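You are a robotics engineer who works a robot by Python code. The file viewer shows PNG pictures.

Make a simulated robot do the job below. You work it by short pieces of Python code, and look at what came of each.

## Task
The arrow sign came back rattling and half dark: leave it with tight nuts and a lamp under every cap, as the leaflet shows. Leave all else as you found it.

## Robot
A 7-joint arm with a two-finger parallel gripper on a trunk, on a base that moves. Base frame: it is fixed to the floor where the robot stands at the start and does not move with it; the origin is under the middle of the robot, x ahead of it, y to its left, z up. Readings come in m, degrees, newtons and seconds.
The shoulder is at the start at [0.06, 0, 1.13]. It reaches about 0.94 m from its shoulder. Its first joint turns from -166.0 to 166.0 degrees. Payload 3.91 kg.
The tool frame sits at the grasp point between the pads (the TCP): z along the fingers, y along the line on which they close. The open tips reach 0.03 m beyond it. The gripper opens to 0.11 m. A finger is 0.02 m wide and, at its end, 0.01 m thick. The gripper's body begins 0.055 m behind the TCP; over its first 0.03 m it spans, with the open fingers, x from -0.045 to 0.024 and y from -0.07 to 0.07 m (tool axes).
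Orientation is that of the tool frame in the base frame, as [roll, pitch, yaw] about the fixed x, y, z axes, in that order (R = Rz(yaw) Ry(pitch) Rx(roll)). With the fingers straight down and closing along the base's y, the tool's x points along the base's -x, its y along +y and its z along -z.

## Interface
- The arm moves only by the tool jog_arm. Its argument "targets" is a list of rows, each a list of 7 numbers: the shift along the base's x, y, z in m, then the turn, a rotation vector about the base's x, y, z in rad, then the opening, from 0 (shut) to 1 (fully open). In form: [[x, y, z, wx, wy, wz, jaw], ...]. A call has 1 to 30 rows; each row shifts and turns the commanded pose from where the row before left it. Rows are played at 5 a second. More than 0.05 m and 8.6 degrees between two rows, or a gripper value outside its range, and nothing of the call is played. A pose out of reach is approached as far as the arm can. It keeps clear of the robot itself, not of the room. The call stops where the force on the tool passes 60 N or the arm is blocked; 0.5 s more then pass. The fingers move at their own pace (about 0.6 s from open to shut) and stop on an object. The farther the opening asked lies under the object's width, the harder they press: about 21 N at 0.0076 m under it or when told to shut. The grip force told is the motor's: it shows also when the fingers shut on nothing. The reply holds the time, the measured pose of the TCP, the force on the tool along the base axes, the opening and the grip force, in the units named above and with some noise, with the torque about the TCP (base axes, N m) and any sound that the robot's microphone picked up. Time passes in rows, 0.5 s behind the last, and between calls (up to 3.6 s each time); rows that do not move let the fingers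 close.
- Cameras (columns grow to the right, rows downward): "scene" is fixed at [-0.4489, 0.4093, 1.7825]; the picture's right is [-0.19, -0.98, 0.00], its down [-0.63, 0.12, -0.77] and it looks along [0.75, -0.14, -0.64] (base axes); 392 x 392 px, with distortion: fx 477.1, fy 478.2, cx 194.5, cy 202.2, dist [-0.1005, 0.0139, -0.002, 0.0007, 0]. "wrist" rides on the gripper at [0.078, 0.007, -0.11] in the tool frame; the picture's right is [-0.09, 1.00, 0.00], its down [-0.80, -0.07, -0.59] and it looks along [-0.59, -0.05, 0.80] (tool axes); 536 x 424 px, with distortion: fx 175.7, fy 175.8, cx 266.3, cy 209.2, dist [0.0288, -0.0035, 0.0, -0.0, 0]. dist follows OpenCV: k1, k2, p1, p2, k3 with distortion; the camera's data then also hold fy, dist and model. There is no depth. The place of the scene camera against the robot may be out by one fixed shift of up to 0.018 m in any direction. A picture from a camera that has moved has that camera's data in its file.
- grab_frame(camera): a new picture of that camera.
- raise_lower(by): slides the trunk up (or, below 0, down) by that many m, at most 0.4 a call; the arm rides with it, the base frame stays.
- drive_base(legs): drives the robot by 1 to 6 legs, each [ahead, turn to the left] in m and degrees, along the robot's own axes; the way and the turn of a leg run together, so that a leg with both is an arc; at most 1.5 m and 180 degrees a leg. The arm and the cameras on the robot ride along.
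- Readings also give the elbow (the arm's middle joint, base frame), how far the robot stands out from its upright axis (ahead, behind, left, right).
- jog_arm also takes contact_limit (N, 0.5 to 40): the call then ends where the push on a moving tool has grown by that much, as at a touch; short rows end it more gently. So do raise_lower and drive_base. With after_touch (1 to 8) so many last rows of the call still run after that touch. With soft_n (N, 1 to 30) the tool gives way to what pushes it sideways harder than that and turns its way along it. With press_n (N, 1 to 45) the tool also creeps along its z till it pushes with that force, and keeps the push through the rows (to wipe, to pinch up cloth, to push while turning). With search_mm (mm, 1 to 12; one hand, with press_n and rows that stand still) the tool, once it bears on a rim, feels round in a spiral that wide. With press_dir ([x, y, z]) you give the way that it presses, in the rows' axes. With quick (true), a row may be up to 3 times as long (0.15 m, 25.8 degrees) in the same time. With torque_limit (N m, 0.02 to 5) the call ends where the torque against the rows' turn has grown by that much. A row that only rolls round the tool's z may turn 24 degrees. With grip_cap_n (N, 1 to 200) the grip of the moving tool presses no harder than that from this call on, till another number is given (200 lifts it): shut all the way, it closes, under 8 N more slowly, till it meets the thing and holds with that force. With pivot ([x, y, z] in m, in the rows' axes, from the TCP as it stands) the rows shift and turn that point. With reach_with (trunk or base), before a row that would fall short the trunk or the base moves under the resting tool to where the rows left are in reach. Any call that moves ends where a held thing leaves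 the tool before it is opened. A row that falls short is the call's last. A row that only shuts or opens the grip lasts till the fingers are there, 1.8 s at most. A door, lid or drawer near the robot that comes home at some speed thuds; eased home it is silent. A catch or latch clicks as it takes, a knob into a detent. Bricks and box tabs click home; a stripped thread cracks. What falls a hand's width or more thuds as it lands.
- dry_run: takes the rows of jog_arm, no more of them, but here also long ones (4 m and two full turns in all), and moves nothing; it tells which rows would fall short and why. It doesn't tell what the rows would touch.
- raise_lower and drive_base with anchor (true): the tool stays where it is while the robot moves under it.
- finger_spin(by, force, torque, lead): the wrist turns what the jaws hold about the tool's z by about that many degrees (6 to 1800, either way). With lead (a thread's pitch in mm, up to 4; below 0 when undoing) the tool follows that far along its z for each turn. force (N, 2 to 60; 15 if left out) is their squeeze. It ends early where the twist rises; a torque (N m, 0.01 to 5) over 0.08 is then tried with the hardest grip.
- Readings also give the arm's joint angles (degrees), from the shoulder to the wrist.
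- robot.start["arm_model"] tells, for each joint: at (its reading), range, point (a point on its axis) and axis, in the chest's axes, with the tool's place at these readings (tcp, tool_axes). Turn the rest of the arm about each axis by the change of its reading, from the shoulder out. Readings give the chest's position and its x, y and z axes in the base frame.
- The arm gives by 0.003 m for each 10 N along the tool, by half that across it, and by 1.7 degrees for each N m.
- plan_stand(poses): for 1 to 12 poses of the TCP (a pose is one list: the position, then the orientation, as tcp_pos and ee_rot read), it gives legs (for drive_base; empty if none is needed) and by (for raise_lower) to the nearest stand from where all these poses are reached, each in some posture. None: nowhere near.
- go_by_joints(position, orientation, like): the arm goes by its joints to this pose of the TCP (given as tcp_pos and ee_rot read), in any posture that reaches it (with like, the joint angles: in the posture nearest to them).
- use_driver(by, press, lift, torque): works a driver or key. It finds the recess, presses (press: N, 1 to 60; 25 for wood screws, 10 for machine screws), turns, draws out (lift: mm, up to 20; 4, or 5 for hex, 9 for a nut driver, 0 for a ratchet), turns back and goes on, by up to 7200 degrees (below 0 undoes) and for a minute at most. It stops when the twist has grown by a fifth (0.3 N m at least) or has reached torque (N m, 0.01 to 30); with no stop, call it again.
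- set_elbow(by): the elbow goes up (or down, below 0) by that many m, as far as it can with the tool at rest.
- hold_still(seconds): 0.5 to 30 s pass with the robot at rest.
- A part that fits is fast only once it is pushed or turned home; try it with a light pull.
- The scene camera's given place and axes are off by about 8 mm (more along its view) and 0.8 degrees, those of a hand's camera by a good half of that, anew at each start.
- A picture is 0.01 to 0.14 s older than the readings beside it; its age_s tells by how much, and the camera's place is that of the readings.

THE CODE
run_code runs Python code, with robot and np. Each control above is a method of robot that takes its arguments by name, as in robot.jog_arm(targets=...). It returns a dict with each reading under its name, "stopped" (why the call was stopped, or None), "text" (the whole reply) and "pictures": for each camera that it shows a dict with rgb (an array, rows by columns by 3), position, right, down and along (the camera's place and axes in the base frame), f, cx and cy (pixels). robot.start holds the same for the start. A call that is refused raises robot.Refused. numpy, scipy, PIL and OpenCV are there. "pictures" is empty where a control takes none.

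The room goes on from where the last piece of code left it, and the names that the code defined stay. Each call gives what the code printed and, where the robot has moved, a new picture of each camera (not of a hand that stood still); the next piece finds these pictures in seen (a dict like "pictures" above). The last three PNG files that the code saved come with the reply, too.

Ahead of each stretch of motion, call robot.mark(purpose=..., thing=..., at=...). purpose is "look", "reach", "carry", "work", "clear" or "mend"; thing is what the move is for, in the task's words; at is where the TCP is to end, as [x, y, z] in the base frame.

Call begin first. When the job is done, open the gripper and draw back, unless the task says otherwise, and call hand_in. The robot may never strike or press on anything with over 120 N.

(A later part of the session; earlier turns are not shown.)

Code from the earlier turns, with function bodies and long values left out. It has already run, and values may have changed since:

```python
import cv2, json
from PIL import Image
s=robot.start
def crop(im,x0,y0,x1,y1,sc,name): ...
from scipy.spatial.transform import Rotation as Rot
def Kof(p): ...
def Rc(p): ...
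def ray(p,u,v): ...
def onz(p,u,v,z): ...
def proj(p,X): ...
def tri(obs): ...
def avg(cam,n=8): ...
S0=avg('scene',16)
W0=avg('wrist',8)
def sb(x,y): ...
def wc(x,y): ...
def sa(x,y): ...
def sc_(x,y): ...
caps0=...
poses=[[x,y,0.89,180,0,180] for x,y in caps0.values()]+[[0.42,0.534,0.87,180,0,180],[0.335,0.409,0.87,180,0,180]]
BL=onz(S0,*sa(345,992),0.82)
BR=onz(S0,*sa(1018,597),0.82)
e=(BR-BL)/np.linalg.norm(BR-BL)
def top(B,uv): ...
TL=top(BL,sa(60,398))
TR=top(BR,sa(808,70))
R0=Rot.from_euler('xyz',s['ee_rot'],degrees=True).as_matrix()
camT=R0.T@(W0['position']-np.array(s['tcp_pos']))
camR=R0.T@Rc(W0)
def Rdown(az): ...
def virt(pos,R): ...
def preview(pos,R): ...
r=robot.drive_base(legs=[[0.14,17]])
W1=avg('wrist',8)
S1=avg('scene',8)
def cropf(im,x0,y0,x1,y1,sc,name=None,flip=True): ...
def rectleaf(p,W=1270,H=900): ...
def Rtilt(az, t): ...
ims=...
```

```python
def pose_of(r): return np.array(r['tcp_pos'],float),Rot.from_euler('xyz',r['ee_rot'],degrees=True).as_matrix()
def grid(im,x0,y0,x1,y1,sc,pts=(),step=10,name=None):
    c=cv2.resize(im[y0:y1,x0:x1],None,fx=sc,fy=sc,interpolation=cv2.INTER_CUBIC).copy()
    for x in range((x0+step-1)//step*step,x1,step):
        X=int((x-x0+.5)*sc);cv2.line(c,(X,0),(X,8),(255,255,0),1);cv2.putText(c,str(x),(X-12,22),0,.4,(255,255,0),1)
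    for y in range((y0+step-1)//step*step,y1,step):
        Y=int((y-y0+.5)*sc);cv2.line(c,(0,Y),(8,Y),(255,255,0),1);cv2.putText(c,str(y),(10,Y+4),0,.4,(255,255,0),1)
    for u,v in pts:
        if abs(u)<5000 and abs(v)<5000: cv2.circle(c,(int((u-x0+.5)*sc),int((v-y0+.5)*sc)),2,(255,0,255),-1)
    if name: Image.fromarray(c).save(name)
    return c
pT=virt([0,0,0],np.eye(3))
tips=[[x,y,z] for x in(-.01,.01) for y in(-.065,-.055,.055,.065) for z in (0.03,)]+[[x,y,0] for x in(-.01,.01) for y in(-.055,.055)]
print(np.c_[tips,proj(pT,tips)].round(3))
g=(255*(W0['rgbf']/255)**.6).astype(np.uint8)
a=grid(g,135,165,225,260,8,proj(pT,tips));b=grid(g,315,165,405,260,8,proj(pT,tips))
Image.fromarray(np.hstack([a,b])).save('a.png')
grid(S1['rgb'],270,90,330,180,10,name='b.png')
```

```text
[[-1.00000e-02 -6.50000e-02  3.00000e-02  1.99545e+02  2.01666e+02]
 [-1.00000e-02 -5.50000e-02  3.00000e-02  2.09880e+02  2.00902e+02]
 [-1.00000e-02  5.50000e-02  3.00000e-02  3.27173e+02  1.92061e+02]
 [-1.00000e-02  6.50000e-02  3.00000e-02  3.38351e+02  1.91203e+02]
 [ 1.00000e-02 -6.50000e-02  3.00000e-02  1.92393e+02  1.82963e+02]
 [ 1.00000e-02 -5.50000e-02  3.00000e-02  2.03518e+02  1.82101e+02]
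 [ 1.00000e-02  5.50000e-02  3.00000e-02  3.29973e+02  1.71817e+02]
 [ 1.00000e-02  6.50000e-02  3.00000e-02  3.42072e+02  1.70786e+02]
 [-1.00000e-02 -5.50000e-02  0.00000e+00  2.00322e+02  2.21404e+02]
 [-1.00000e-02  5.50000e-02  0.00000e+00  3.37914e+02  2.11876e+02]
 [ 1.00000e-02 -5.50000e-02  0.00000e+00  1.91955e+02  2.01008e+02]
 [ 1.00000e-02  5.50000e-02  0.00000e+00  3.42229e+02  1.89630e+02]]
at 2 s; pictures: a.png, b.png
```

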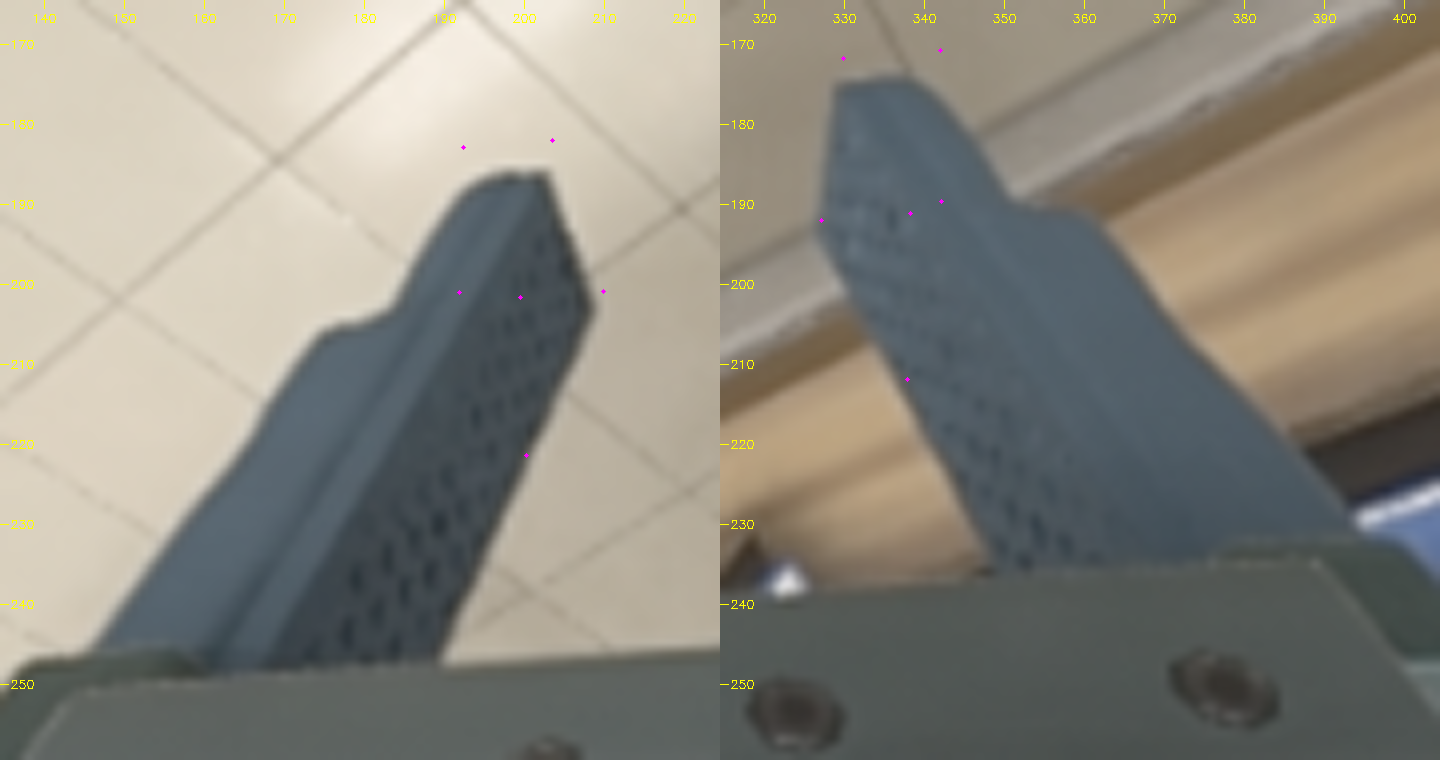

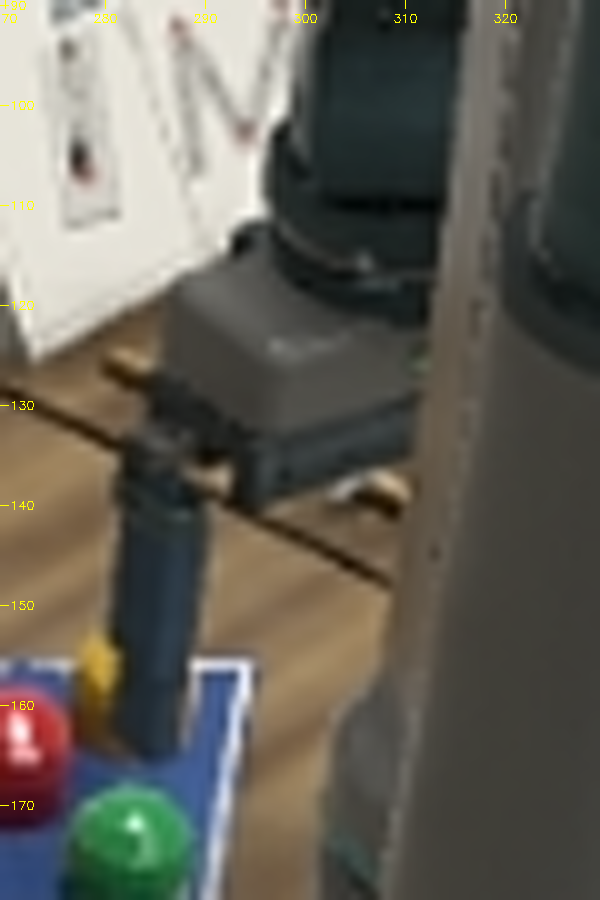

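```python
LOG=[];VIEWS={}
def rd(r,show=True):
    global CUR
    CUR=r;LOG.append({k:v for k,v in r.items() if k!='pictures'})
    if show:
        known=('clock','tcp_pos','ee_rot','force:','moment','grip_','joint','elbow','trunk','robot x','stands','chest')
        extra=[l for l in r['text'].split('\n') if not l.startswith(known)]
        print('t',r['clock'],'p',r['tcp_pos'],'rot',r['ee_rot'],'az %.1f'%azof(pose_of(r)[1]),'F',r['force'],'M',r['moment'],'w',r['grip_width'],r['grip_force'],'q7',r['joint angles'][6],'stop',r['stopped'],extra)
    return r
def azof(R): return np.degrees(np.arctan2(-R[1,0],-R[0,0]))
def snap(name,n=6):
    p=avg('wrist',n)
    M=Rc(p)@camR.T; p['R']=M; p['t']=p['position']-M@camT; p['w']=CUR['grip_width']
    VIEWS[name]=p; return p
CUR=r
for nm,p in (('W0',W0),('W1',W1)):
    M=Rc(p)@camR.T; p['R']=M; p['t']=p['position']-M@camT; VIEWS[nm]=p; print(p['t'],azof(M))
CMD=dict(p=np.array(r['tcp_pos'],float),az=17.2,j=1.0)
def plan(wps,vmax=0.04,wmax=8.0,minrows=2):
    """wps: list of (pos, az, width); one smooth pass with eased ends"""
    P=[np.r_[CMD['p'],CMD['az'],CMD['j']]]
    for p,az,w in wps:
        P.append(np.r_[P[-1][:3] if p is None else p, P[-1][3] if az is None else az, P[-1][4] if w is None else w/0.11])
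    P=np.array(P,float);d=np.diff(P,axis=0)
    L=np.maximum(np.maximum(np.linalg.norm(d[:,:3],axis=1)/vmax,abs(d[:,3])/wmax),1e-3)
    Sx=np.r_[0,np.cumsum(L)];T=Sx[-1]
    n=max(minrows,int(np.ceil(T+1.0)))
    v=np.ones(n)
    if n>=3: v[0]=.55;v[-1]=.45
    sv=np.r_[0,np.cumsum(v)]/v.sum()*T
    Q=np.array([np.interp(sv,Sx,P[:,k]) for k in range(5)]).T
    D=np.diff(Q,axis=0)
    rows=[[*map(float,D[i,:3]),0.,0.,float(np.radians(D[i,3])),float(np.clip(Q[i+1,4],0,1))] for i in range(n)]
    return rows,Q[-1]
def go(wps,vmax=0.04,wmax=8.0,minrows=2,still=0,**kw):
    rows,q=plan(wps,vmax,wmax,minrows)
    rows+= [[0,0,0,0,0,0,rows[-1][6]]]*still
    for i in range(0,len(rows),30):
        r=rd(robot.jog_arm(targets=rows[i:i+30],**kw))
        if r['stopped']: break
    CMD.update(p=q[:3].copy(),az=q[3],j=q[4])
    if r['stopped']: sync()
    return r
def sync():
    p,R=pose_of(CUR);a=azof(R);a+=360*round((CMD['az']-a)/360);CMD.update(p=p,az=a)
robot.mark(purpose="reach",thing="red cap at the tail",at=[0.615,0.06,0.99])
go([([0.615,0.06,0.99],-5,0.08)])
W2=snap('W2')
Image.fromarray(cv2.resize(W2['rgb'][::-1,::-1],None,fx=2.5,fy=2.5,interpolation=cv2.INTER_CUBIC)).save('a.png')
```

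```text
[ 0.3544 -0.2094  1.0732] -6.571164202883856e-15
[ 0.53857094 -0.07511847  1.07318577] 17.233876550402268
t 3.5 p [0.6141, 0.0587, 0.9905] rot [-179.9, -0.1, 174.7] az -5.3 F [-0.1, 0.4, -0.6] M [0.02, 0.0, 0.03] w 0.08 0.1 q7 7.7 stop None []
at 3 s; pictures: scene, wrist, a.png
```

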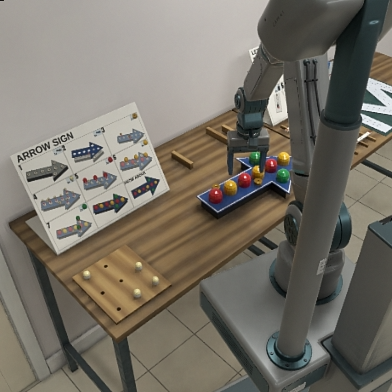

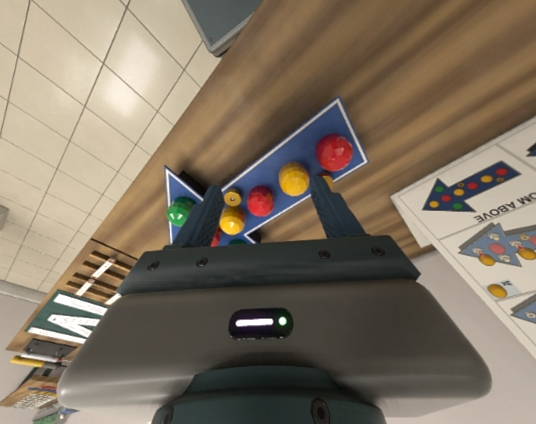

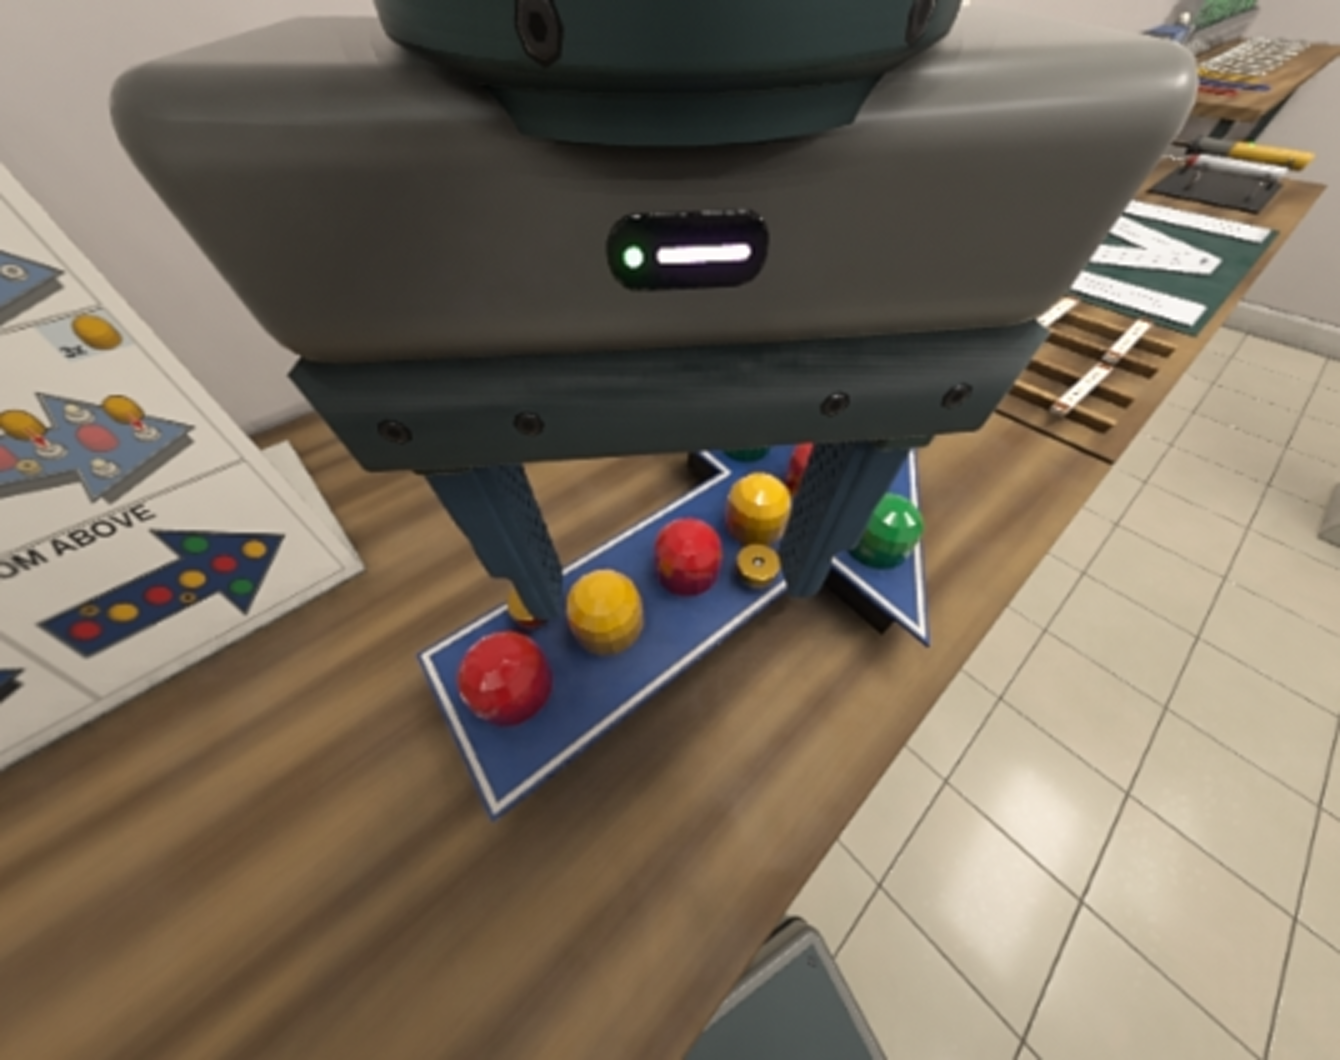

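```python
grid(W2['rgb'],155,90,375,250,6,name='a.png')
grid(W1['rgb'],200,165,385,250,7,name='b.png')
grid(W2['rgb'],210,170,290,245,14,name='c.png')
```

```text
at 3 s; pictures: a.png, b.png, c.png
```

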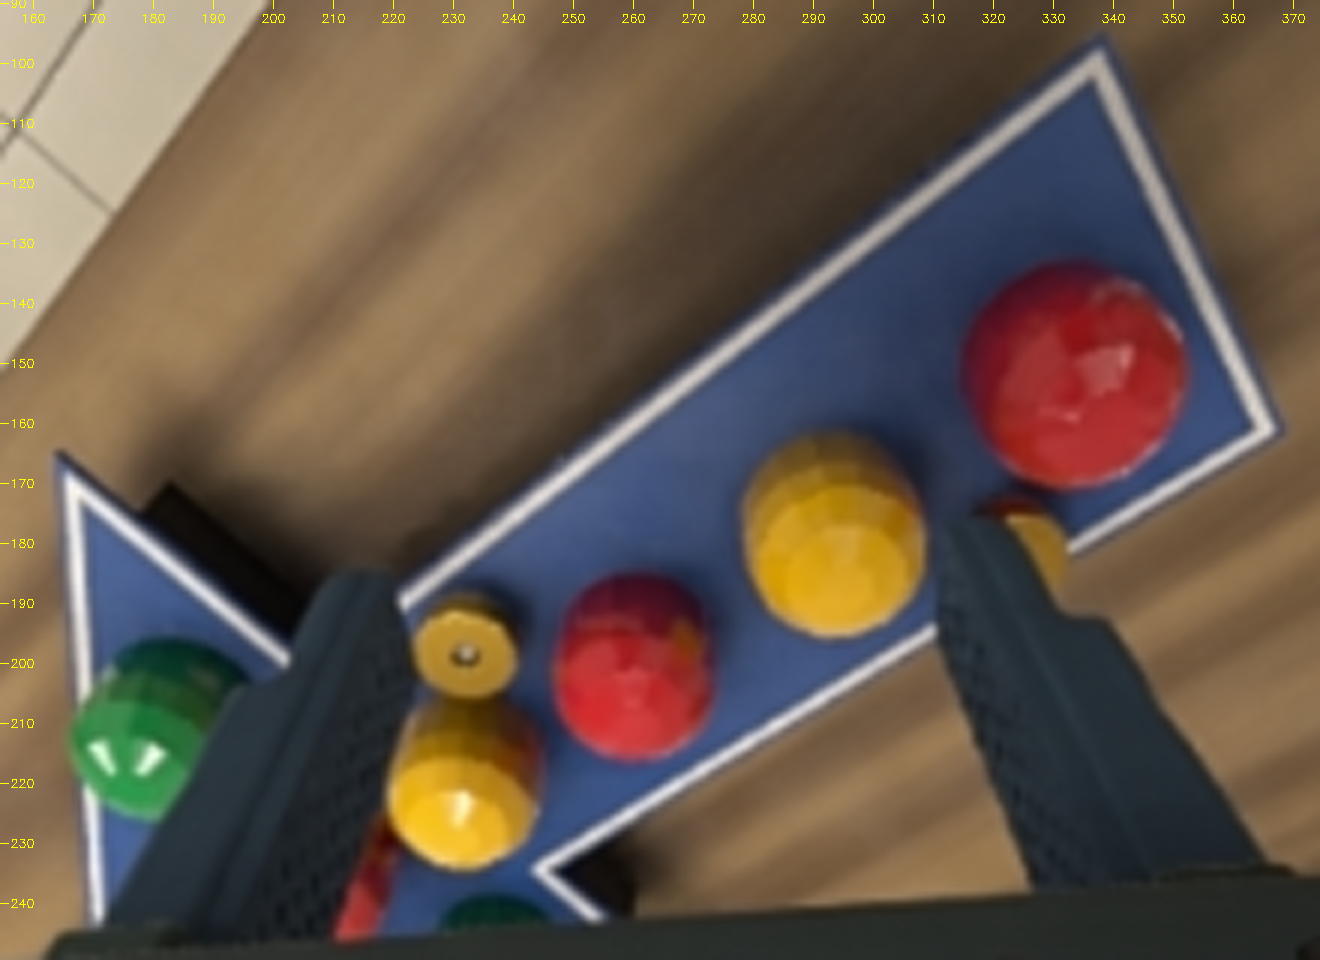

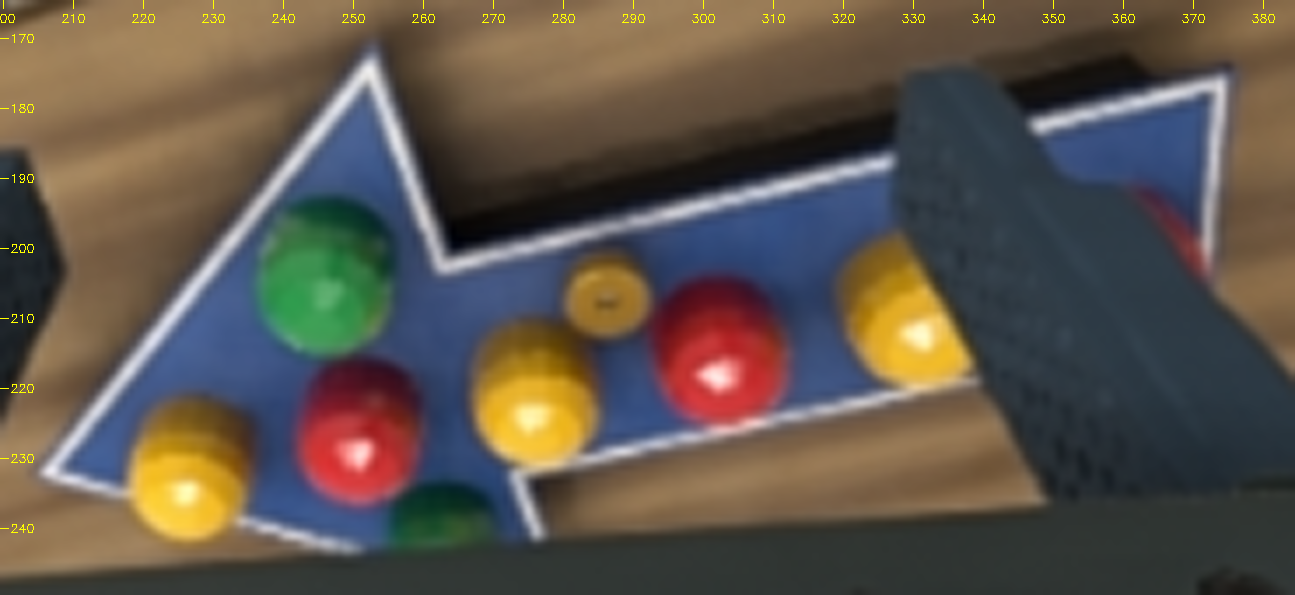

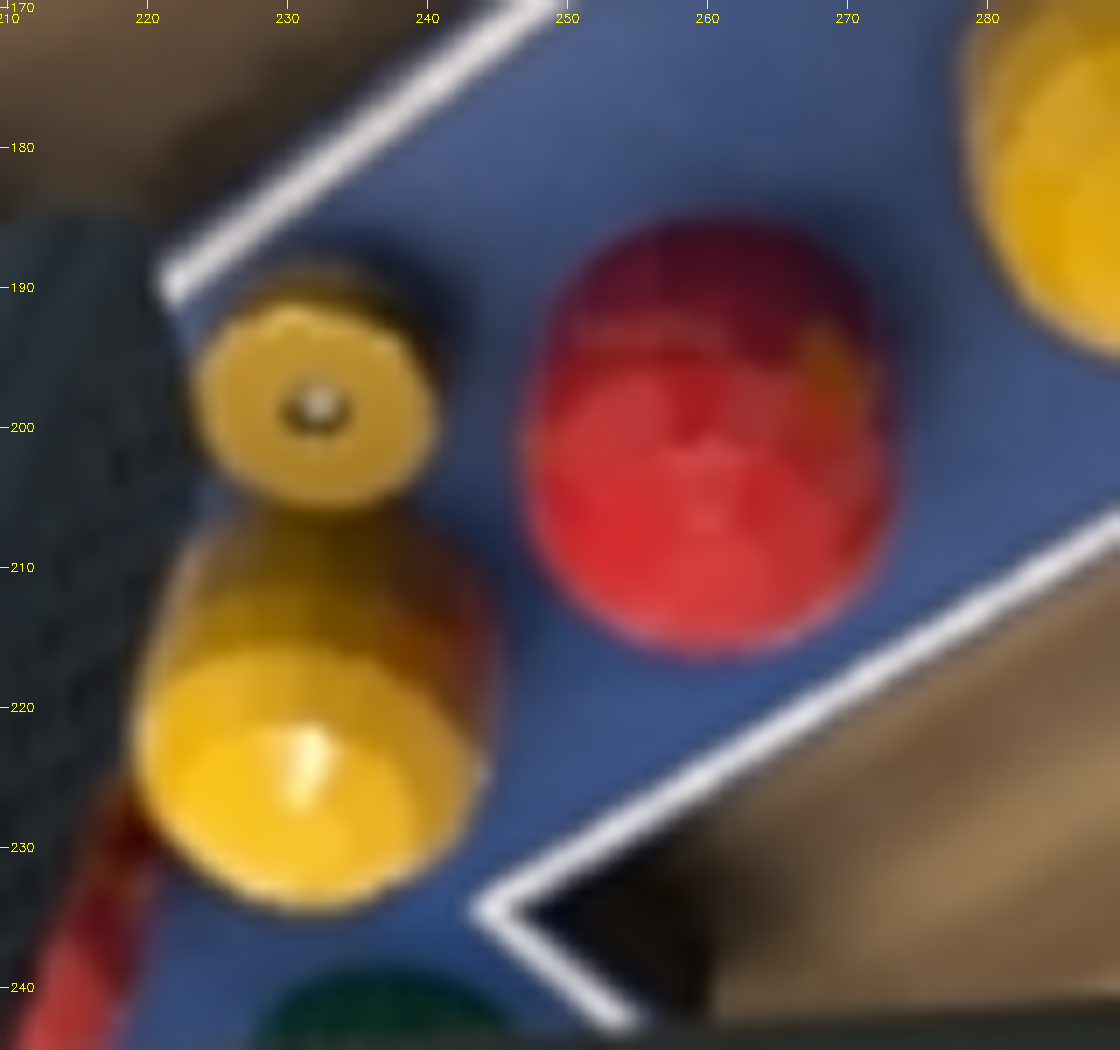

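```python
def w2(x,y): return 155+x/6-.5,90+y/6-.5
def w1(x,y): return 200+x/7-.5,165+y/7-.5
print('tailN',tri([(W2,*w2(1097,62)),(W1,*w1(1221,84)),(W0,*wc(300,166))]))
print('wingN',tri([(W2,*w2(70,482)),(W1,*w1(371,65))]))
print('notchF',tri([(W2,*w2(541,869)),(W1,*w1(518,476))]))
print('nut2',tri([(W2,*w2(466,655)),(W1,*w1(607,301))]))
print('base wing',tri([(W2,*w2(171,483)),(S0,*sb(905,528))]))
for z in (0.855,0.86):
  print(z,[onz(W2,*w2(*q),z).round(4) for q in [(1097,62),(1267,427),(70,482),(541,869)]],[onz(W1,*w1(*q),z).round(4) for q in [(1221,84),(371,65),(443,266),(52,471),(518,476)]])
```

```text
tailN (array([0.57203681, 0.15211363, 0.85765218]), [np.float64(0.0007769120398494076), np.float64(0.00045895297259348204), np.float64(0.0003959352267025122)])
wingN (array([ 0.6147412 , -0.08713713,  0.86290269]), [np.float64(0.0008174840417677913), np.float64(0.000817484041767689)])
notchF (array([ 0.76098563, -0.00907552,  0.86236791]), [np.float64(0.0004938678911885279), np.float64(0.0004938678911885201)])
nut2 (array([ 0.67028999, -0.00354401,  0.87707357]), [np.float64(0.0010246645608917215), np.float64(0.0010246645608916864)])
base wing (array([ 0.63079236, -0.08344194,  0.83267799]), [np.float64(0.001759160772447257), np.float64(0.0017591607724473182)])
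0.855 [array([0.5731, 0.1526, 0.855 ]), array([0.6567, 0.1968, 0.855 ]), array([ 0.6182, -0.0929,  0.855 ]), array([ 0.7685, -0.0117,  0.855 ])] [array([0.5725, 0.1541, 0.855 ]), array([ 0.6176, -0.0869,  0.855 ]), array([ 0.6818, -0.0527,  0.855 ]), array([ 0.8003, -0.174 ,  0.855 ]), array([ 0.7672, -0.0073,  0.855 ])]
0.86 [array([0.5724, 0.151 , 0.86  ]), array([0.6542, 0.1943, 0.86  ]), array([ 0.6165, -0.0895,  0.86  ]), array([ 0.7639, -0.01  ,  0.86  ])] [array([0.5708, 0.1504, 0.86  ]), array([ 0.6152, -0.0869,  0.86  ]), array([ 0.6784, -0.0533,  0.86  ]), array([ 0.7952, -0.1727,  0.86  ]), array([ 0.7625, -0.0086,  0.86  ])]
at 3 s; pictures: none, as the robot has not moved
```

```python
robot.mark(purpose="reach",thing="red cap at the tail",at=[0.628,0.145,0.945])
go([([0.628,0.145,0.945],-62,0.056)])
W3=snap('W3')
grid(W3['rgb'],160,100,380,260,6,name='a.png')
```

```text
t 6.0 p [0.6259, 0.1441, 0.945] rot [180.0, -0.1, 118.1] az -61.9 F [-0.2, 0.1, 0.6] M [-0.03, 0.0, 0.01] w 0.0561 0.1 q7 63.0 stop None []
at 6 s; pictures: scene, wrist, a.png
```

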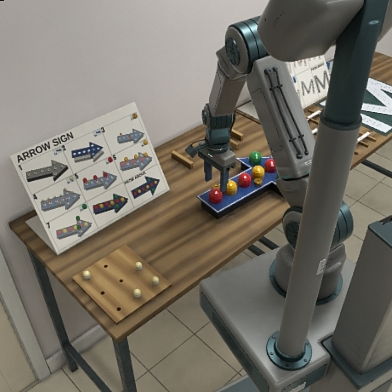

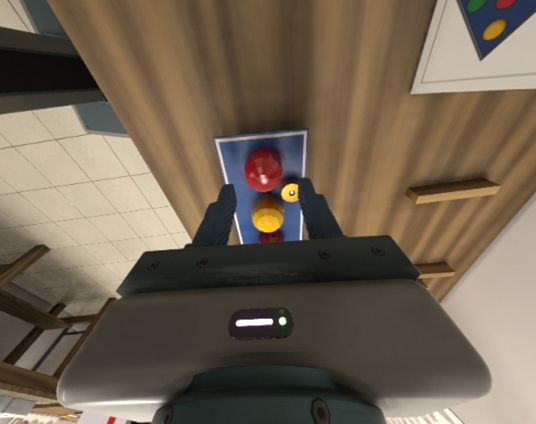

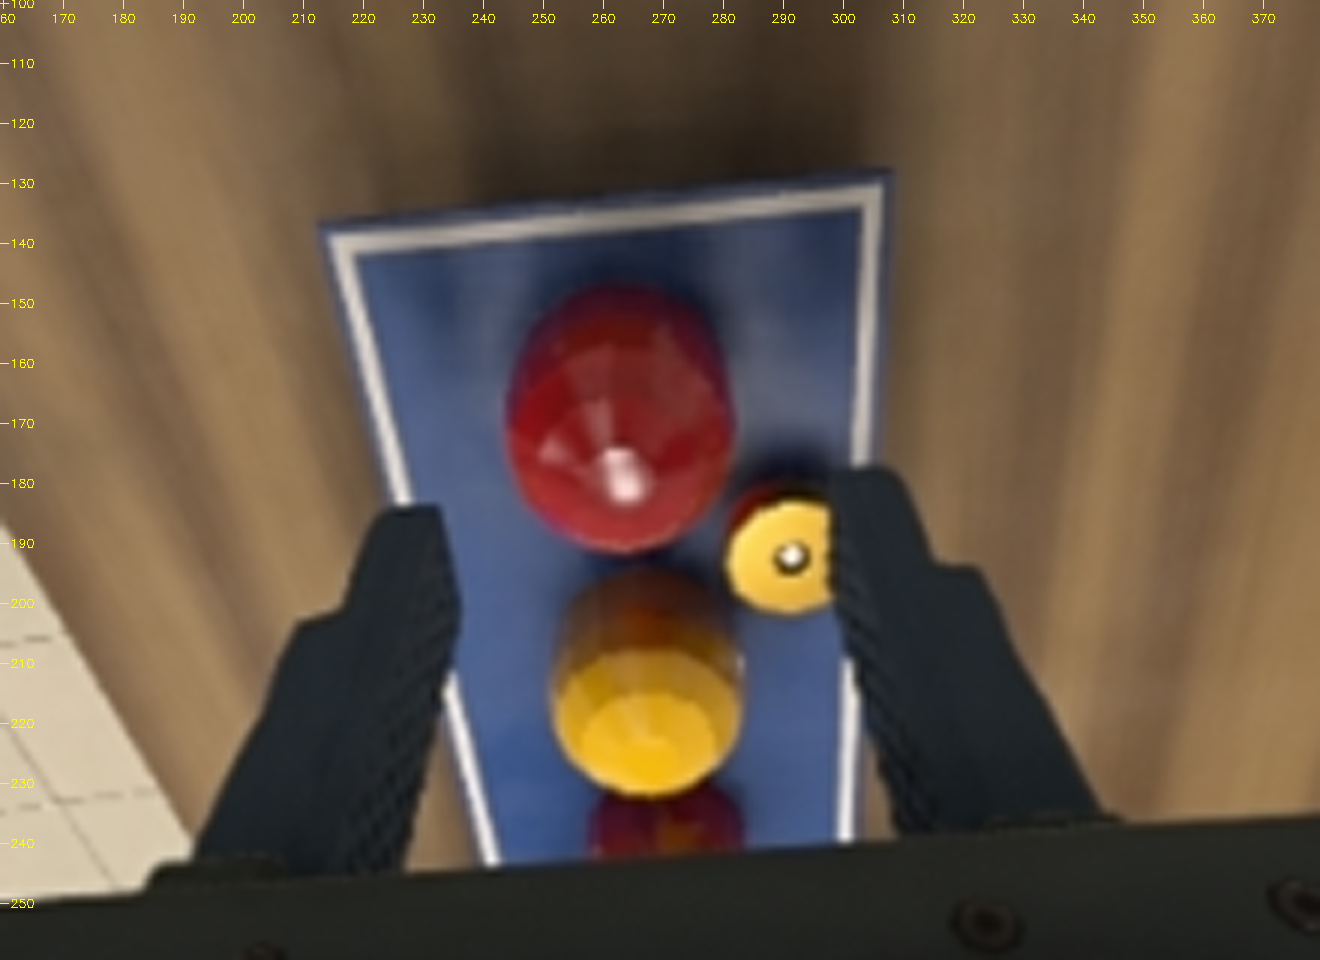

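```python
from scipy.optimize import least_squares
from scipy.ndimage import map_coordinates
for k,p in VIEWS.items(): print(k,p['t'].round(4),Rot.from_matrix(p['R']).as_euler('xyz',degrees=True).round(2))
for i in range(3): print(robot.grab_frame(camera='wrist')['pictures']['wrist']['position'])
HE=np.zeros(6)
def cam(p,he=None,dv=None):
    he=HE if he is None else he
    R,t=p['R'],p['t']
    if dv is not None: t=t+dv[:3];R=Rot.from_rotvec(dv[3:]).as_matrix()@R
    q={k:p[k] for k in('f','fy','cx','cy','dist')}
    q['position']=t+R@(camT+he[:3]);M=R@Rot.from_rotvec(he[3:]).as_matrix()@camR
    q['right'],q['down'],q['along']=M.T;return q
def s2w(sp,P):
    P=np.atleast_2d(np.array(P,float))
    if P.shape[1]==2: P=np.c_[P,np.zeros(len(P))]
    return P@Rot.from_euler('z',sp[3]).as_matrix().T+sp[:3]
def poly(sh):
    hw,Ls,wx,wy,Lt=sh
    return np.array([[0,-hw],[Ls,-hw],[wx,-wy],[Lt,0],[wx,wy],[Ls,hw],[0,hw],[0,-hw]])
SP=np.array([0.6133,0.1727,0.86,np.radians(-62.2)]);SH=np.array([0.0465,0.231,0.231,0.118,0.39])
def ridge(p,sp,sh,he=None,rad=4.5):
    c=cam(p,he);V=s2w(sp,poly(sh));g=p['rgbf'].min(2);out=[]
    for e in range(7):
        L=np.linalg.norm(V[e+1]-V[e]);n=int(L/0.004)
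        for t in np.linspace(0.008/L,1-0.008/L,n):
            X=V[e]+t*(V[e+1]-V[e])
            cc=(X-c['position'])@Rc(c)
            if cc[2]<0.03 or np.hypot(cc[0],cc[1])>2*cc[2]: continue
            a,b=proj(c,[X,X+0.001*(V[e+1]-V[e])/L]);d=(b-a)/np.linalg.norm(b-a);nn=np.array([-d[1],d[0]])
            if not(8<a[0]<p['rgb'].shape[1]-8 and 8<a[1]<232): continue
            ss=np.arange(-rad-3,rad+3.01,.25);pts=a+ss[:,None]*nn
            v=map_coordinates(g,[pts[:,1],pts[:,0]],order=1)
            i=12+np.argmax(v[12:-12]);lo=max(v[max(0,i-14):i].min(),v[i:i+15].min())
            col=np.array([map_coordinates(p['rgbf'][...,k],[pts[i:i+1,1],pts[i:i+1,0]],order=1)[0] for k in range(3)])
            if v[i]-lo<45 or col.max()-col.min()>35: continue
            th=lo+.45*(v[i]-lo);l=i;h=i
            while l>0 and v[l-1]>th:l-=1
            while h<len(v)-1 and v[h+1]>th:h+=1
            if l==0 or h==len(v)-1: continue
            w=v[l:h+1]-th;out.append((e,*(a+nn*(ss[l:h+1]@w/w.sum()))))
    return np.array(out).reshape(-1,3)
def undist(p,uv): return cv2.undistortPointsIter(np.array(uv,float).reshape(-1,1,2),Kof(p),np.array(p['dist'],float),None,None,(3,100,1e-10))[:,0]
def lineres(c,sp,sh,E,N):
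    V=(s2w(sp,poly(sh))-c['position'])@Rc(c);l=np.cross(V[:-1],V[1:]);l/=np.linalg.norm(l[:,:2],axis=1)[:,None]
    return (l[E]*np.c_[N,np.ones(len(N))]).sum(1)*c['f']
names=['W0','W1','W2','W3']
def bundle(names,extra=None):
    global SP,SH,HE
    for it in range(3):
        D={k:ridge(VIEWS[k],SP,SH,rad=4.5 if it==0 else 2.5) for k in names}
        U={k:(D[k][:,0].astype(int),undist(VIEWS[k],D[k][:,1:])) for k in names if len(D[k])}
        def f(x):
            he,sp,sh=x[:6],x[6:10],x[10:15];R=[he[:3]/0.003,he[3:]/np.radians(.4)]
            for i,k in enumerate(names):
                dv=x[15+6*i:21+6*i];R+=[dv[:3]/0.0002,dv[3:]/np.radians(.04)]
                if k in U: R.append(lineres(cam(VIEWS[k],he,dv),sp,sh,*U[k])/0.3)
            if extra: R.append(extra(he))
            return np.concatenate(R)
        o=least_squares(f,np.r_[HE,SP,SH,np.zeros(6*len(names))],loss='soft_l1',x_scale=0.001)
        HE,SP,SH=o.x[:6],o.x[6:10],o.x[10:15]
    sd=np.sqrt(np.diag(np.linalg.inv(o.jac.T@o.jac)))
    print('HE mm',(HE[:3]*1e3).round(2),'deg',np.degrees(HE[3:]).round(2),'sd',(sd[:3]*1e3).round(2),np.degrees(sd[3:6]).round(2))
    print('SP',SP[:3].round(4),np.degrees(SP[3]).round(2),(sd[6:9]*1e3).round(2),'SH',SH.round(4))
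    for i,k in enumerate(names):
        if k in U: print(k,len(D[k]),np.median(abs(lineres(cam(VIEWS[k],HE,o.x[15+6*i:21+6*i]),SP,SH,*U[k]))).round(3),(o.x[15+6*i:18+6*i]*1e3).round(2))
    return D
D=bundle(names)
grid(W2['rgb'],155,90,375,250,6,D['W2'][:,1:],name='a.png')
```

```text
W0 [ 0.3544 -0.2094  1.0732] [-180.    0. -180.]
W1 [ 0.5386 -0.0751  1.0732] [-1.7997e+02 -1.0000e-02 -1.6277e+02]
W2 [0.6145 0.06   0.9925] [-1.7986e+02 -1.1000e-01  1.7469e+02]
W3 [0.6278 0.1437 0.9459] [-1.7998e+02 -8.0000e-02  1.1819e+02]
[0.5969 0.2156 1.0556]
[0.5969 0.2156 1.0556]
[0.5969 0.2156 1.0556]
HE mm [5.91 0.29 0.24] deg [-0.27 -0.16  0.24] sd [0.98 0.7  3.01] [0.08 0.1  0.09]
SP [0.6082 0.1738 0.8608] -62.33 [0.58 0.76 3.12] SH [0.0468 0.2319 0.2319 0.1189 0.394 ]
W0 32 0.035 [-0.03 -0.04 -0.07]
W1 159 0.037 [0.17 0.19 0.37]
W2 159 0.029 [-0.4  -0.15 -0.23]
W3 68 0.073 [0.09 0.02 0.05]
at 6 s; pictures: a.png
```

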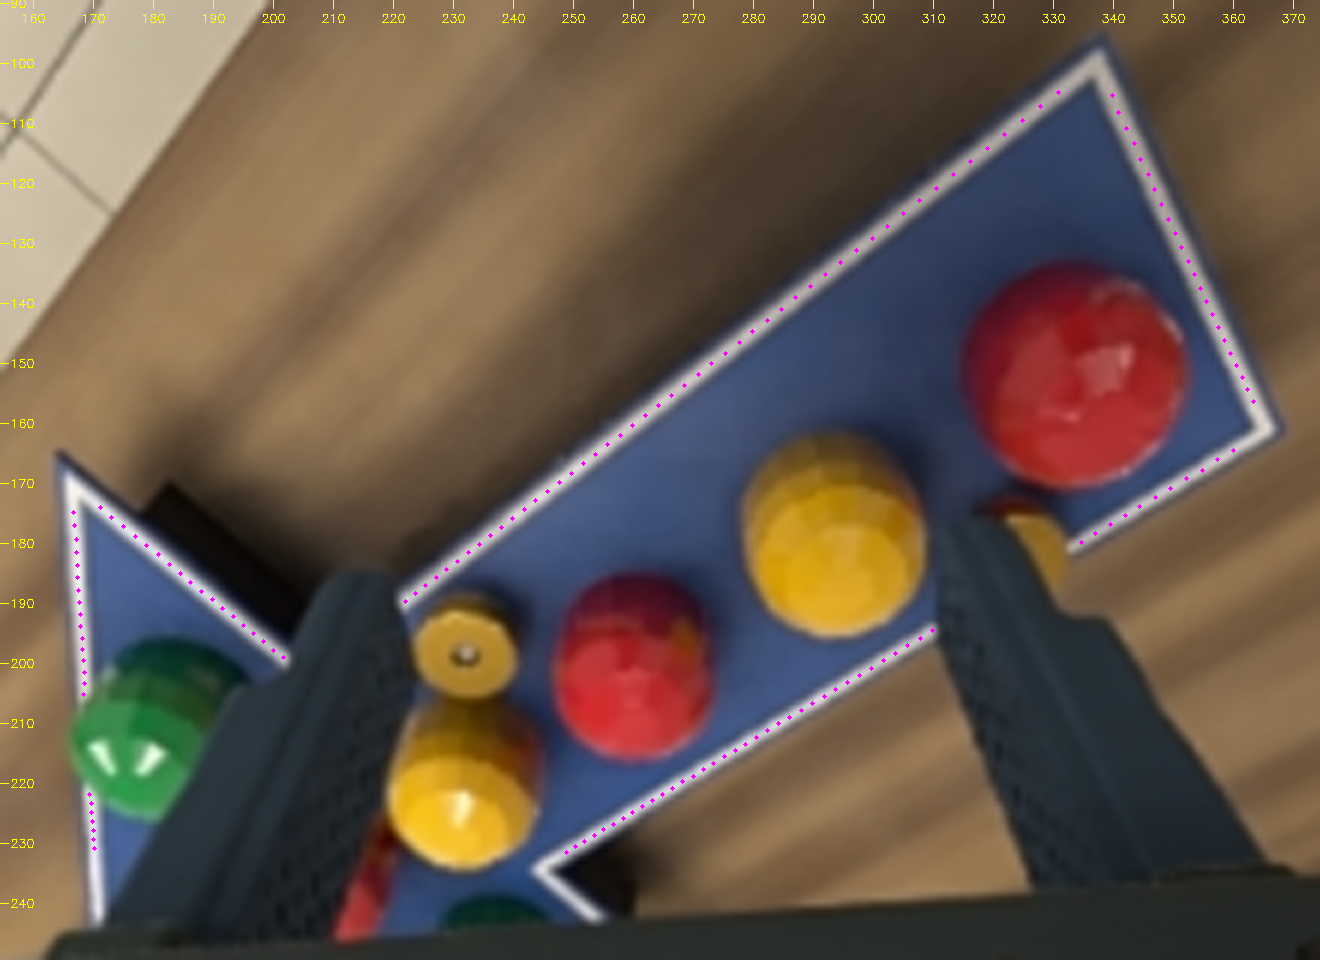

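```python
W0['w']=0.1101;W1['w']=0.1101
def camtool(p,he):
    q=dict(p);q['R']=np.eye(3);q['t']=np.zeros(3);return cam(q,he)
ims=[]
for p in (W0,W2,W3):
    g=(255*(p['rgbf']/255)**.5).astype(np.uint8);w=p['w']/2
    row=[]
    for sgn in(-1,1):
        pts=[[x,sgn*w,z] for x in(-.01,.01) for z in np.arange(-.04,.031,.01)]
        uv=proj(camtool(p,np.zeros(6)),pts);cx=int(uv[7,0])
        x0=cx-40 if sgn<0 else cx-12
        row.append(grid(g,x0,168,x0+52,252,7,uv))
    ims.append(np.hstack(row))
Image.fromarray(np.hstack(ims[:2])).save('a.png');Image.fromarray(ims[2]).save('b.png')
```

```text
at 6 s; pictures: a.png, b.png
```

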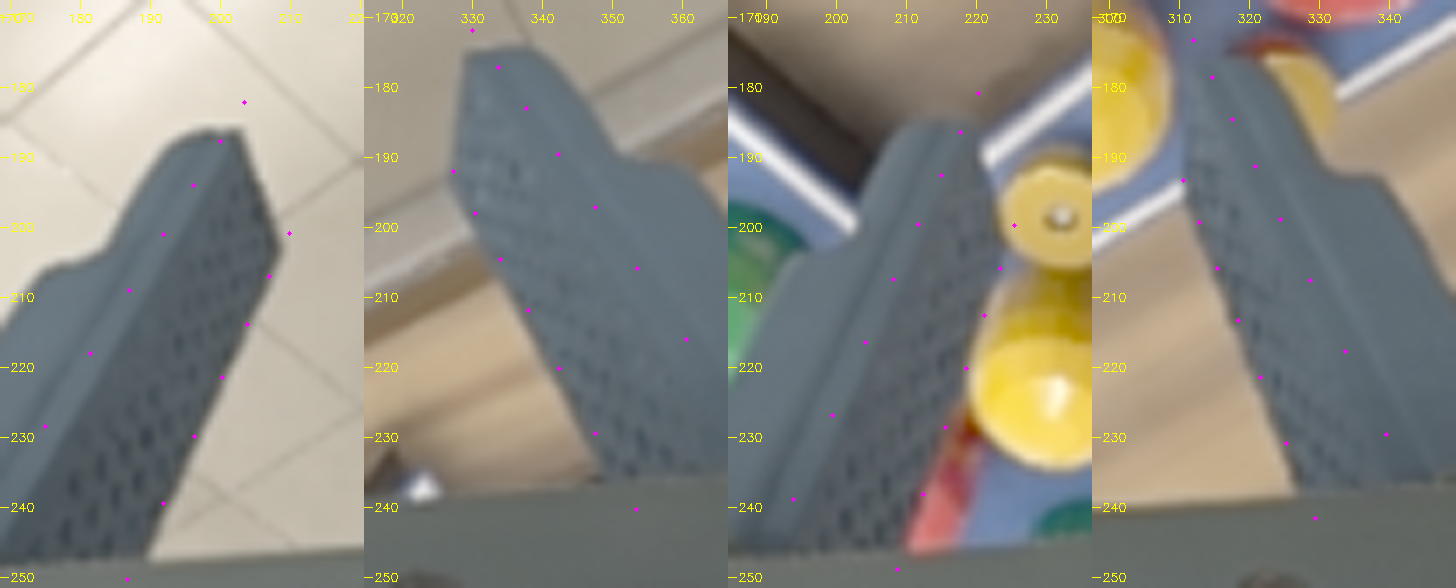

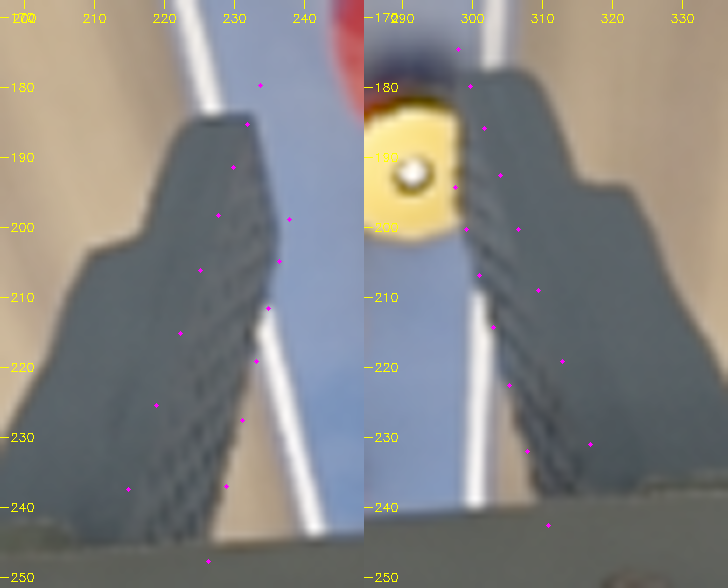

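```python
FP=[(.1101,-1,1,203.0,185.8),(.1101,-1,-1,208.7,203.0),(.1101,1,1,328.8,175.3),(.1101,1,-1,326.3,193.0),
    (.056,-1,1,232.8,183.7),(.056,-1,-1,236.3,201),(.056,1,1,298,177.5),(.056,1,-1,297.3,195.8)]
FL=[(.1101,-1,-1,189.4,247),(.1101,1,-1,348.3,235.5),(.1101,-1,1,168.5,247),(.056,-1,-1,226.3,244),(.056,1,-1,309.3,238)]
def fing(he,fp):
    a,zt,e=fp;c=camtool(W0,he);R=[]
    for w,sy,sx,u,v in FP: R+=list((proj(c,[sx*a,sy*(w/2+e),zt])[0]-[u,v])/.4)
    for w,sy,sx,u,v in FL:
        V=(np.array([[sx*a,sy*(w/2+e),zt],[sx*a,sy*(w/2+e),-.03]])-c['position'])@Rc(c);l=np.cross(*V);l/=np.hypot(*l[:2])
        R.append(l@np.r_[undist(W0,[u,v])[0],1]*c['f']/.4)
    return np.r_[R,(zt-.03)/.0005,e/.0005]
o=least_squares(lambda x:np.r_[fing(x[:6],x[6:]),x[:3]/.004,(x[3:6]-HE[3:])/np.radians(.15)],np.r_[HE,.009,.03,0],x_scale=.001)
print((o.x[:3]*1e3).round(2),np.degrees(o.x[3:6]).round(2),o.x[6:],o.fun.round(1))
FPAR=o.x[6:]
SIG={}
def bundle(names,usef=True,sp_of=None):
    global SP,SH,HE,FPAR,DV
    for it in range(2):
        D={k:ridge(VIEWS[k],SP,SH,rad=4.5 if it==0 else 2.5) for k in names}
        U={k:(D[k][:,0].astype(int),undist(VIEWS[k],D[k][:,1:])) for k in names if len(D[k])}
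        def f(x):
            he,sp,sh=x[:6],x[6:10],x[10:15];R=[he[:3]/0.004,he[3:]/np.radians(.45)]
            for i,k in enumerate(names):
                dv=x[18+6*i:24+6*i];m=SIG.get(k,1);R+=[dv[:3]/0.0004/m,dv[3:]/np.radians(.08)/m]
                if k in U: R.append(lineres(cam(VIEWS[k],he,dv),sp,sh,*U[k])/0.3)
            if usef: R.append(fing(he,x[15:18]))
            else: R.append((x[15:18]-FPAR)/.001)
            return np.concatenate(R)
        o=least_squares(f,np.r_[HE,SP,SH,FPAR,np.zeros(6*len(names))],loss='soft_l1',f_scale=2,x_scale=0.001)
        HE,SP,SH,FPAR=o.x[:6],o.x[6:10],o.x[10:15],o.x[15:18]
    sd=np.sqrt(np.diag(np.linalg.inv(o.jac.T@o.jac)))
    print('HE mm',(HE[:3]*1e3).round(2),'deg',np.degrees(HE[3:]).round(2),'sd',(sd[:3]*1e3).round(2),np.degrees(sd[3:6]).round(2))
    print('SP',SP[:3].round(4),np.degrees(SP[3]).round(2),(sd[6:9]*1e3).round(2),'SH',SH.round(4),FPAR.round(4))
    DV={}
    for i,k in enumerate(names):
        dv=DV[k]=o.x[18+6*i:24+6*i]
        if k in U: print(k,len(D[k]),np.median(abs(lineres(cam(VIEWS[k],HE,dv),SP,SH,*U[k]))).round(3),(dv[:3]*1e3).round(2),np.degrees(dv[3:]).round(2))
    return D
SIG['W0']=5
D=bundle(names,False);D=bundle(names)
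```

```text
[ 4.37  0.51 -1.54] [-0.35 -0.27  0.24] [0.00933042 0.0300241  0.00111114] [ 0.3  0.7  0.9 -0.1 -0.2 -0.3  0.   0.9 -0.4 -0.3  0.9 -0.7 -1.1  1.1
 -0.1 -0.1 -0.4  1.4 -1.1  0.8 -0.8  0.   2.2  1.1  0.1 -0.4 -0.5 -0.7
  0. ]
HE mm [ 6.81 -0.51  0.13] deg [-0.4  -0.22  0.15] sd [1.6 1.2 4. ] [0.12 0.14 0.26]
SP [0.6078 0.1741 0.86  ] -62.27 [1.03 1.11 4.16] SH [0.047  0.2325 0.2326 0.1193 0.3951] [0.0093 0.03   0.0011]
W0 33 0.034 [-0.07 -0.3  -0.41] [-0.16  0.07 -0.04]
W1 160 0.032 [0.17 0.14 0.29] [ 0.04 -0.02 -0.03]
W2 160 0.024 [-0.29 -0.18 -0.36] [-0.03  0.03  0.11]
W3 68 0.063 [0.11 0.05 0.08] [ 0.   -0.02 -0.07]
HE mm [ 4.86  0.65 -2.55] deg [-0.33 -0.23  0.27] sd [0.63 0.32 1.04] [0.08 0.11 0.13]
SP [0.6093 0.1734 0.8644] -62.36 [0.49 0.53 0.92] SH [0.0466 0.231  0.2311 0.1186 0.3929] [0.0094 0.03   0.0014]
W0 32 0.032 [-0.05 -0.13 -0.19] [-0.07  0.04 -0.02]
W1 157 0.033 [0.32 0.2  0.16] [ 0.03 -0.01 -0.05]
W2 158 0.024 [-0.48 -0.59 -0.37] [-0.05  0.04  0.11]
W3 68 0.056 [0.12 0.31 0.19] [ 0.01 -0.02 -0.07]
at 6 s; pictures: none, as the robot has not moved
```

```python
def w2s(sp,X): return (np.atleast_2d(X)-sp[:3])@Rot.from_euler('z',sp[3]).as_matrix()
TH=np.linspace(0,2*np.pi,48,endpoint=False)
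def rings(c0,prof): return np.concatenate([np.c_[c0[0]+r*np.cos(TH),c0[1]+r*np.sin(TH),np.full(len(TH),c0[2]+z)] for r,z in prof])
def capprof(q):
    R,h1,H=q; return [(R,0)]+[(R*np.cos(a),h1+(H-h1)*np.sin(a)) for a in np.radians([0,22.5,45,67.5,89])]
def edgepts(p,c,P3,chan,rad=3,n=48,mask=None,minc=0.06):
    """silhouette points of a convex thing; chan is high inside"""
    uv=proj(c,P3);h=cv2.convexHull(uv.astype(np.float32))[:,0].astype(float);h=np.vstack([h,h[:1]])
    L=np.r_[0,np.cumsum(np.linalg.norm(np.diff(h,axis=0),axis=1))];ce=h.mean(0);out=[]
    at=lambda t:np.array([np.interp(t%L[-1],L,h[:,k]) for k in(0,1)])
    for t in np.linspace(0,L[-1],n,endpoint=False):
        a=at(t);d=at(t+1.5)-at(t-1.5);nn=np.array([d[1],-d[0]])/np.linalg.norm(d)
        if nn@(a-ce)<0: nn=-nn
        ss=np.arange(-rad-1,rad+1.01,.25);pts=a+ss[:,None]*nn
        if mask is not None and map_coordinates(mask.astype(float),[pts[:,1],pts[:,0]],order=1).max()>.3: continue
        v=map_coordinates(chan,[pts[:,1],pts[:,0]],order=1);g=v[:-8]-v[8:];i=np.argmax(g)
        if i==0 or i==len(g)-1 or g[i]<minc: continue
        w=np.clip(g-.6*g[i],0,None);out.append((*(a+nn*(ss[4:-4]@w/w.sum())),*nn))
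    return np.array(out).reshape(-1,4)
def silres(c,P3,E): return (proj(c,P3)@E[:,2:].T).max(0)-(E[:,:2]*E[:,2:]).sum(1)
def chanof(p,col):
    f=p['rgbf'];r_,g_,b_=f[...,0],f[...,1],f[...,2]
    return {'r':r_-b_,'y':r_-b_,'g':g_-b_}[col]/255
def handmask(w):
    m=np.zeros((424,536),np.uint8);c=camtool(W0,HE)
    for sg in(-1,1):
        for z0,z1,t in((.03,.005,.011),(.008,-.06,.024)):
            P=[[x,sg*(w/2+e),z] for x in(-.011,.011) for e in(0,t) for z in(z0,z1)]
            cv2.fillConvexPoly(m,cv2.convexHull(proj(c,P).round().astype(np.int32)),1)
    cv2.fillPoly(m,[np.array([[120,249],[415,230],[500,424],[50,424]])],1)
    return m
CAP=dict(c1=[.034,0],c2=[.094,0],c3=[.154,0],c4=[.214,0],c5=[.274,0],c6=[.334,0],g1=[.263,.062],g2=[.263,-.062])
COL=dict(c1='r',c2='y',c3='r',c4='y',c5='r',c6='y',g1='g',g2='g')
CQ=np.array([.02,.022,.038])
use=dict(W1=['c2','c3','c4','c5','c6','g2'],W2=['c1','c2','c3','c4','g2'],W3=['c1','c2'])
ks=['c1','c2','c3','c4','c5','c6','g2']
for it in range(4):
    E={(v,k):edgepts(VIEWS[v],cam(VIEWS[v],HE,DV[v]),rings(s2w(SP,CAP[k])[0],capprof(CQ)),chanof(VIEWS[v],COL[k]),rad=4 if it<2 else 2,mask=handmask(VIEWS[v]['w'])) for v in use for k in use[v]}
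    def f(x): return np.concatenate([silres(cam(VIEWS[v],HE,DV[v]),rings(s2w(SP,x[3+2*ks.index(k):5+2*ks.index(k)])[0],capprof(x[:3])),e) for (v,k),e in E.items() if len(e)])
    o=least_squares(f,np.r_[CQ,np.ravel([CAP[k] for k in ks])],loss='soft_l1',f_scale=.3,x_scale=.001)
    CQ=o.x[:3]
    for i,k in enumerate(ks): CAP[k]=o.x[3+2*i:5+2*i]
print(CQ,np.median(abs(o.fun)),{k:np.round(v,4) for k,v in CAP.items()})
C={v:cam(VIEWS[v],HE,DV[v]) for v in DV}
X=tri([(C['W2'],232.2,198.4),(C['W1'],286.3,207.2)]);print('n2',X,w2s(SP,X[0]))
for dz in(.012,.015,.018): print(dz,w2s(SP,onz(C['W3'],291.3,192.3,SP[2]+dz)),w2s(SP,onz(C['W2'],232.2,198.4,SP[2]+dz)))
grid(W3['rgb'],220,130,320,245,8,np.vstack([e[:,:2] for (v,k),e in E.items() if v=='W3']),name='a.png')
grid(W2['rgb'],155,120,375,250,6,np.vstack([proj(C['W2'],rings(s2w(SP,CAP[k])[0],capprof(CQ)[:2])[::2]) for k in use['W2']]),name='b.png')
```

```text
[0.01979624 0.02183596 0.03755993] 0.1751184600484521 {'c1': array([ 0.0315, -0.    ]), 'c2': array([ 0.0919, -0.0002]), 'c3': array([ 0.1524, -0.0003]), 'c4': array([2.13e-01, 1.00e-04]), 'c5': array([0.2732, 0.0003]), 'c6': array([ 3.335e-01, -2.000e-04]), 'g1': array([0.263, 0.062]), 'g2': array([ 0.2628, -0.0623])}
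n2 (array([ 0.66644821, -0.00264619,  0.87906185]), [np.float64(0.00023785070821264628), np.float64(0.00023785070821252913)]) [[ 0.18244849 -0.03105496  0.01468363]]
0.012 [[0.06376345 0.03128154 0.012     ]] [[ 0.18419572 -0.02985422  0.012     ]]
0.015 [[0.06191719 0.03092244 0.015     ]] [[ 0.18245487 -0.03096072  0.015     ]]
0.018 [[0.06007093 0.03056335 0.018     ]] [[ 0.18071403 -0.03206722  0.018     ]]
at 6 s; pictures: a.png, b.png
```

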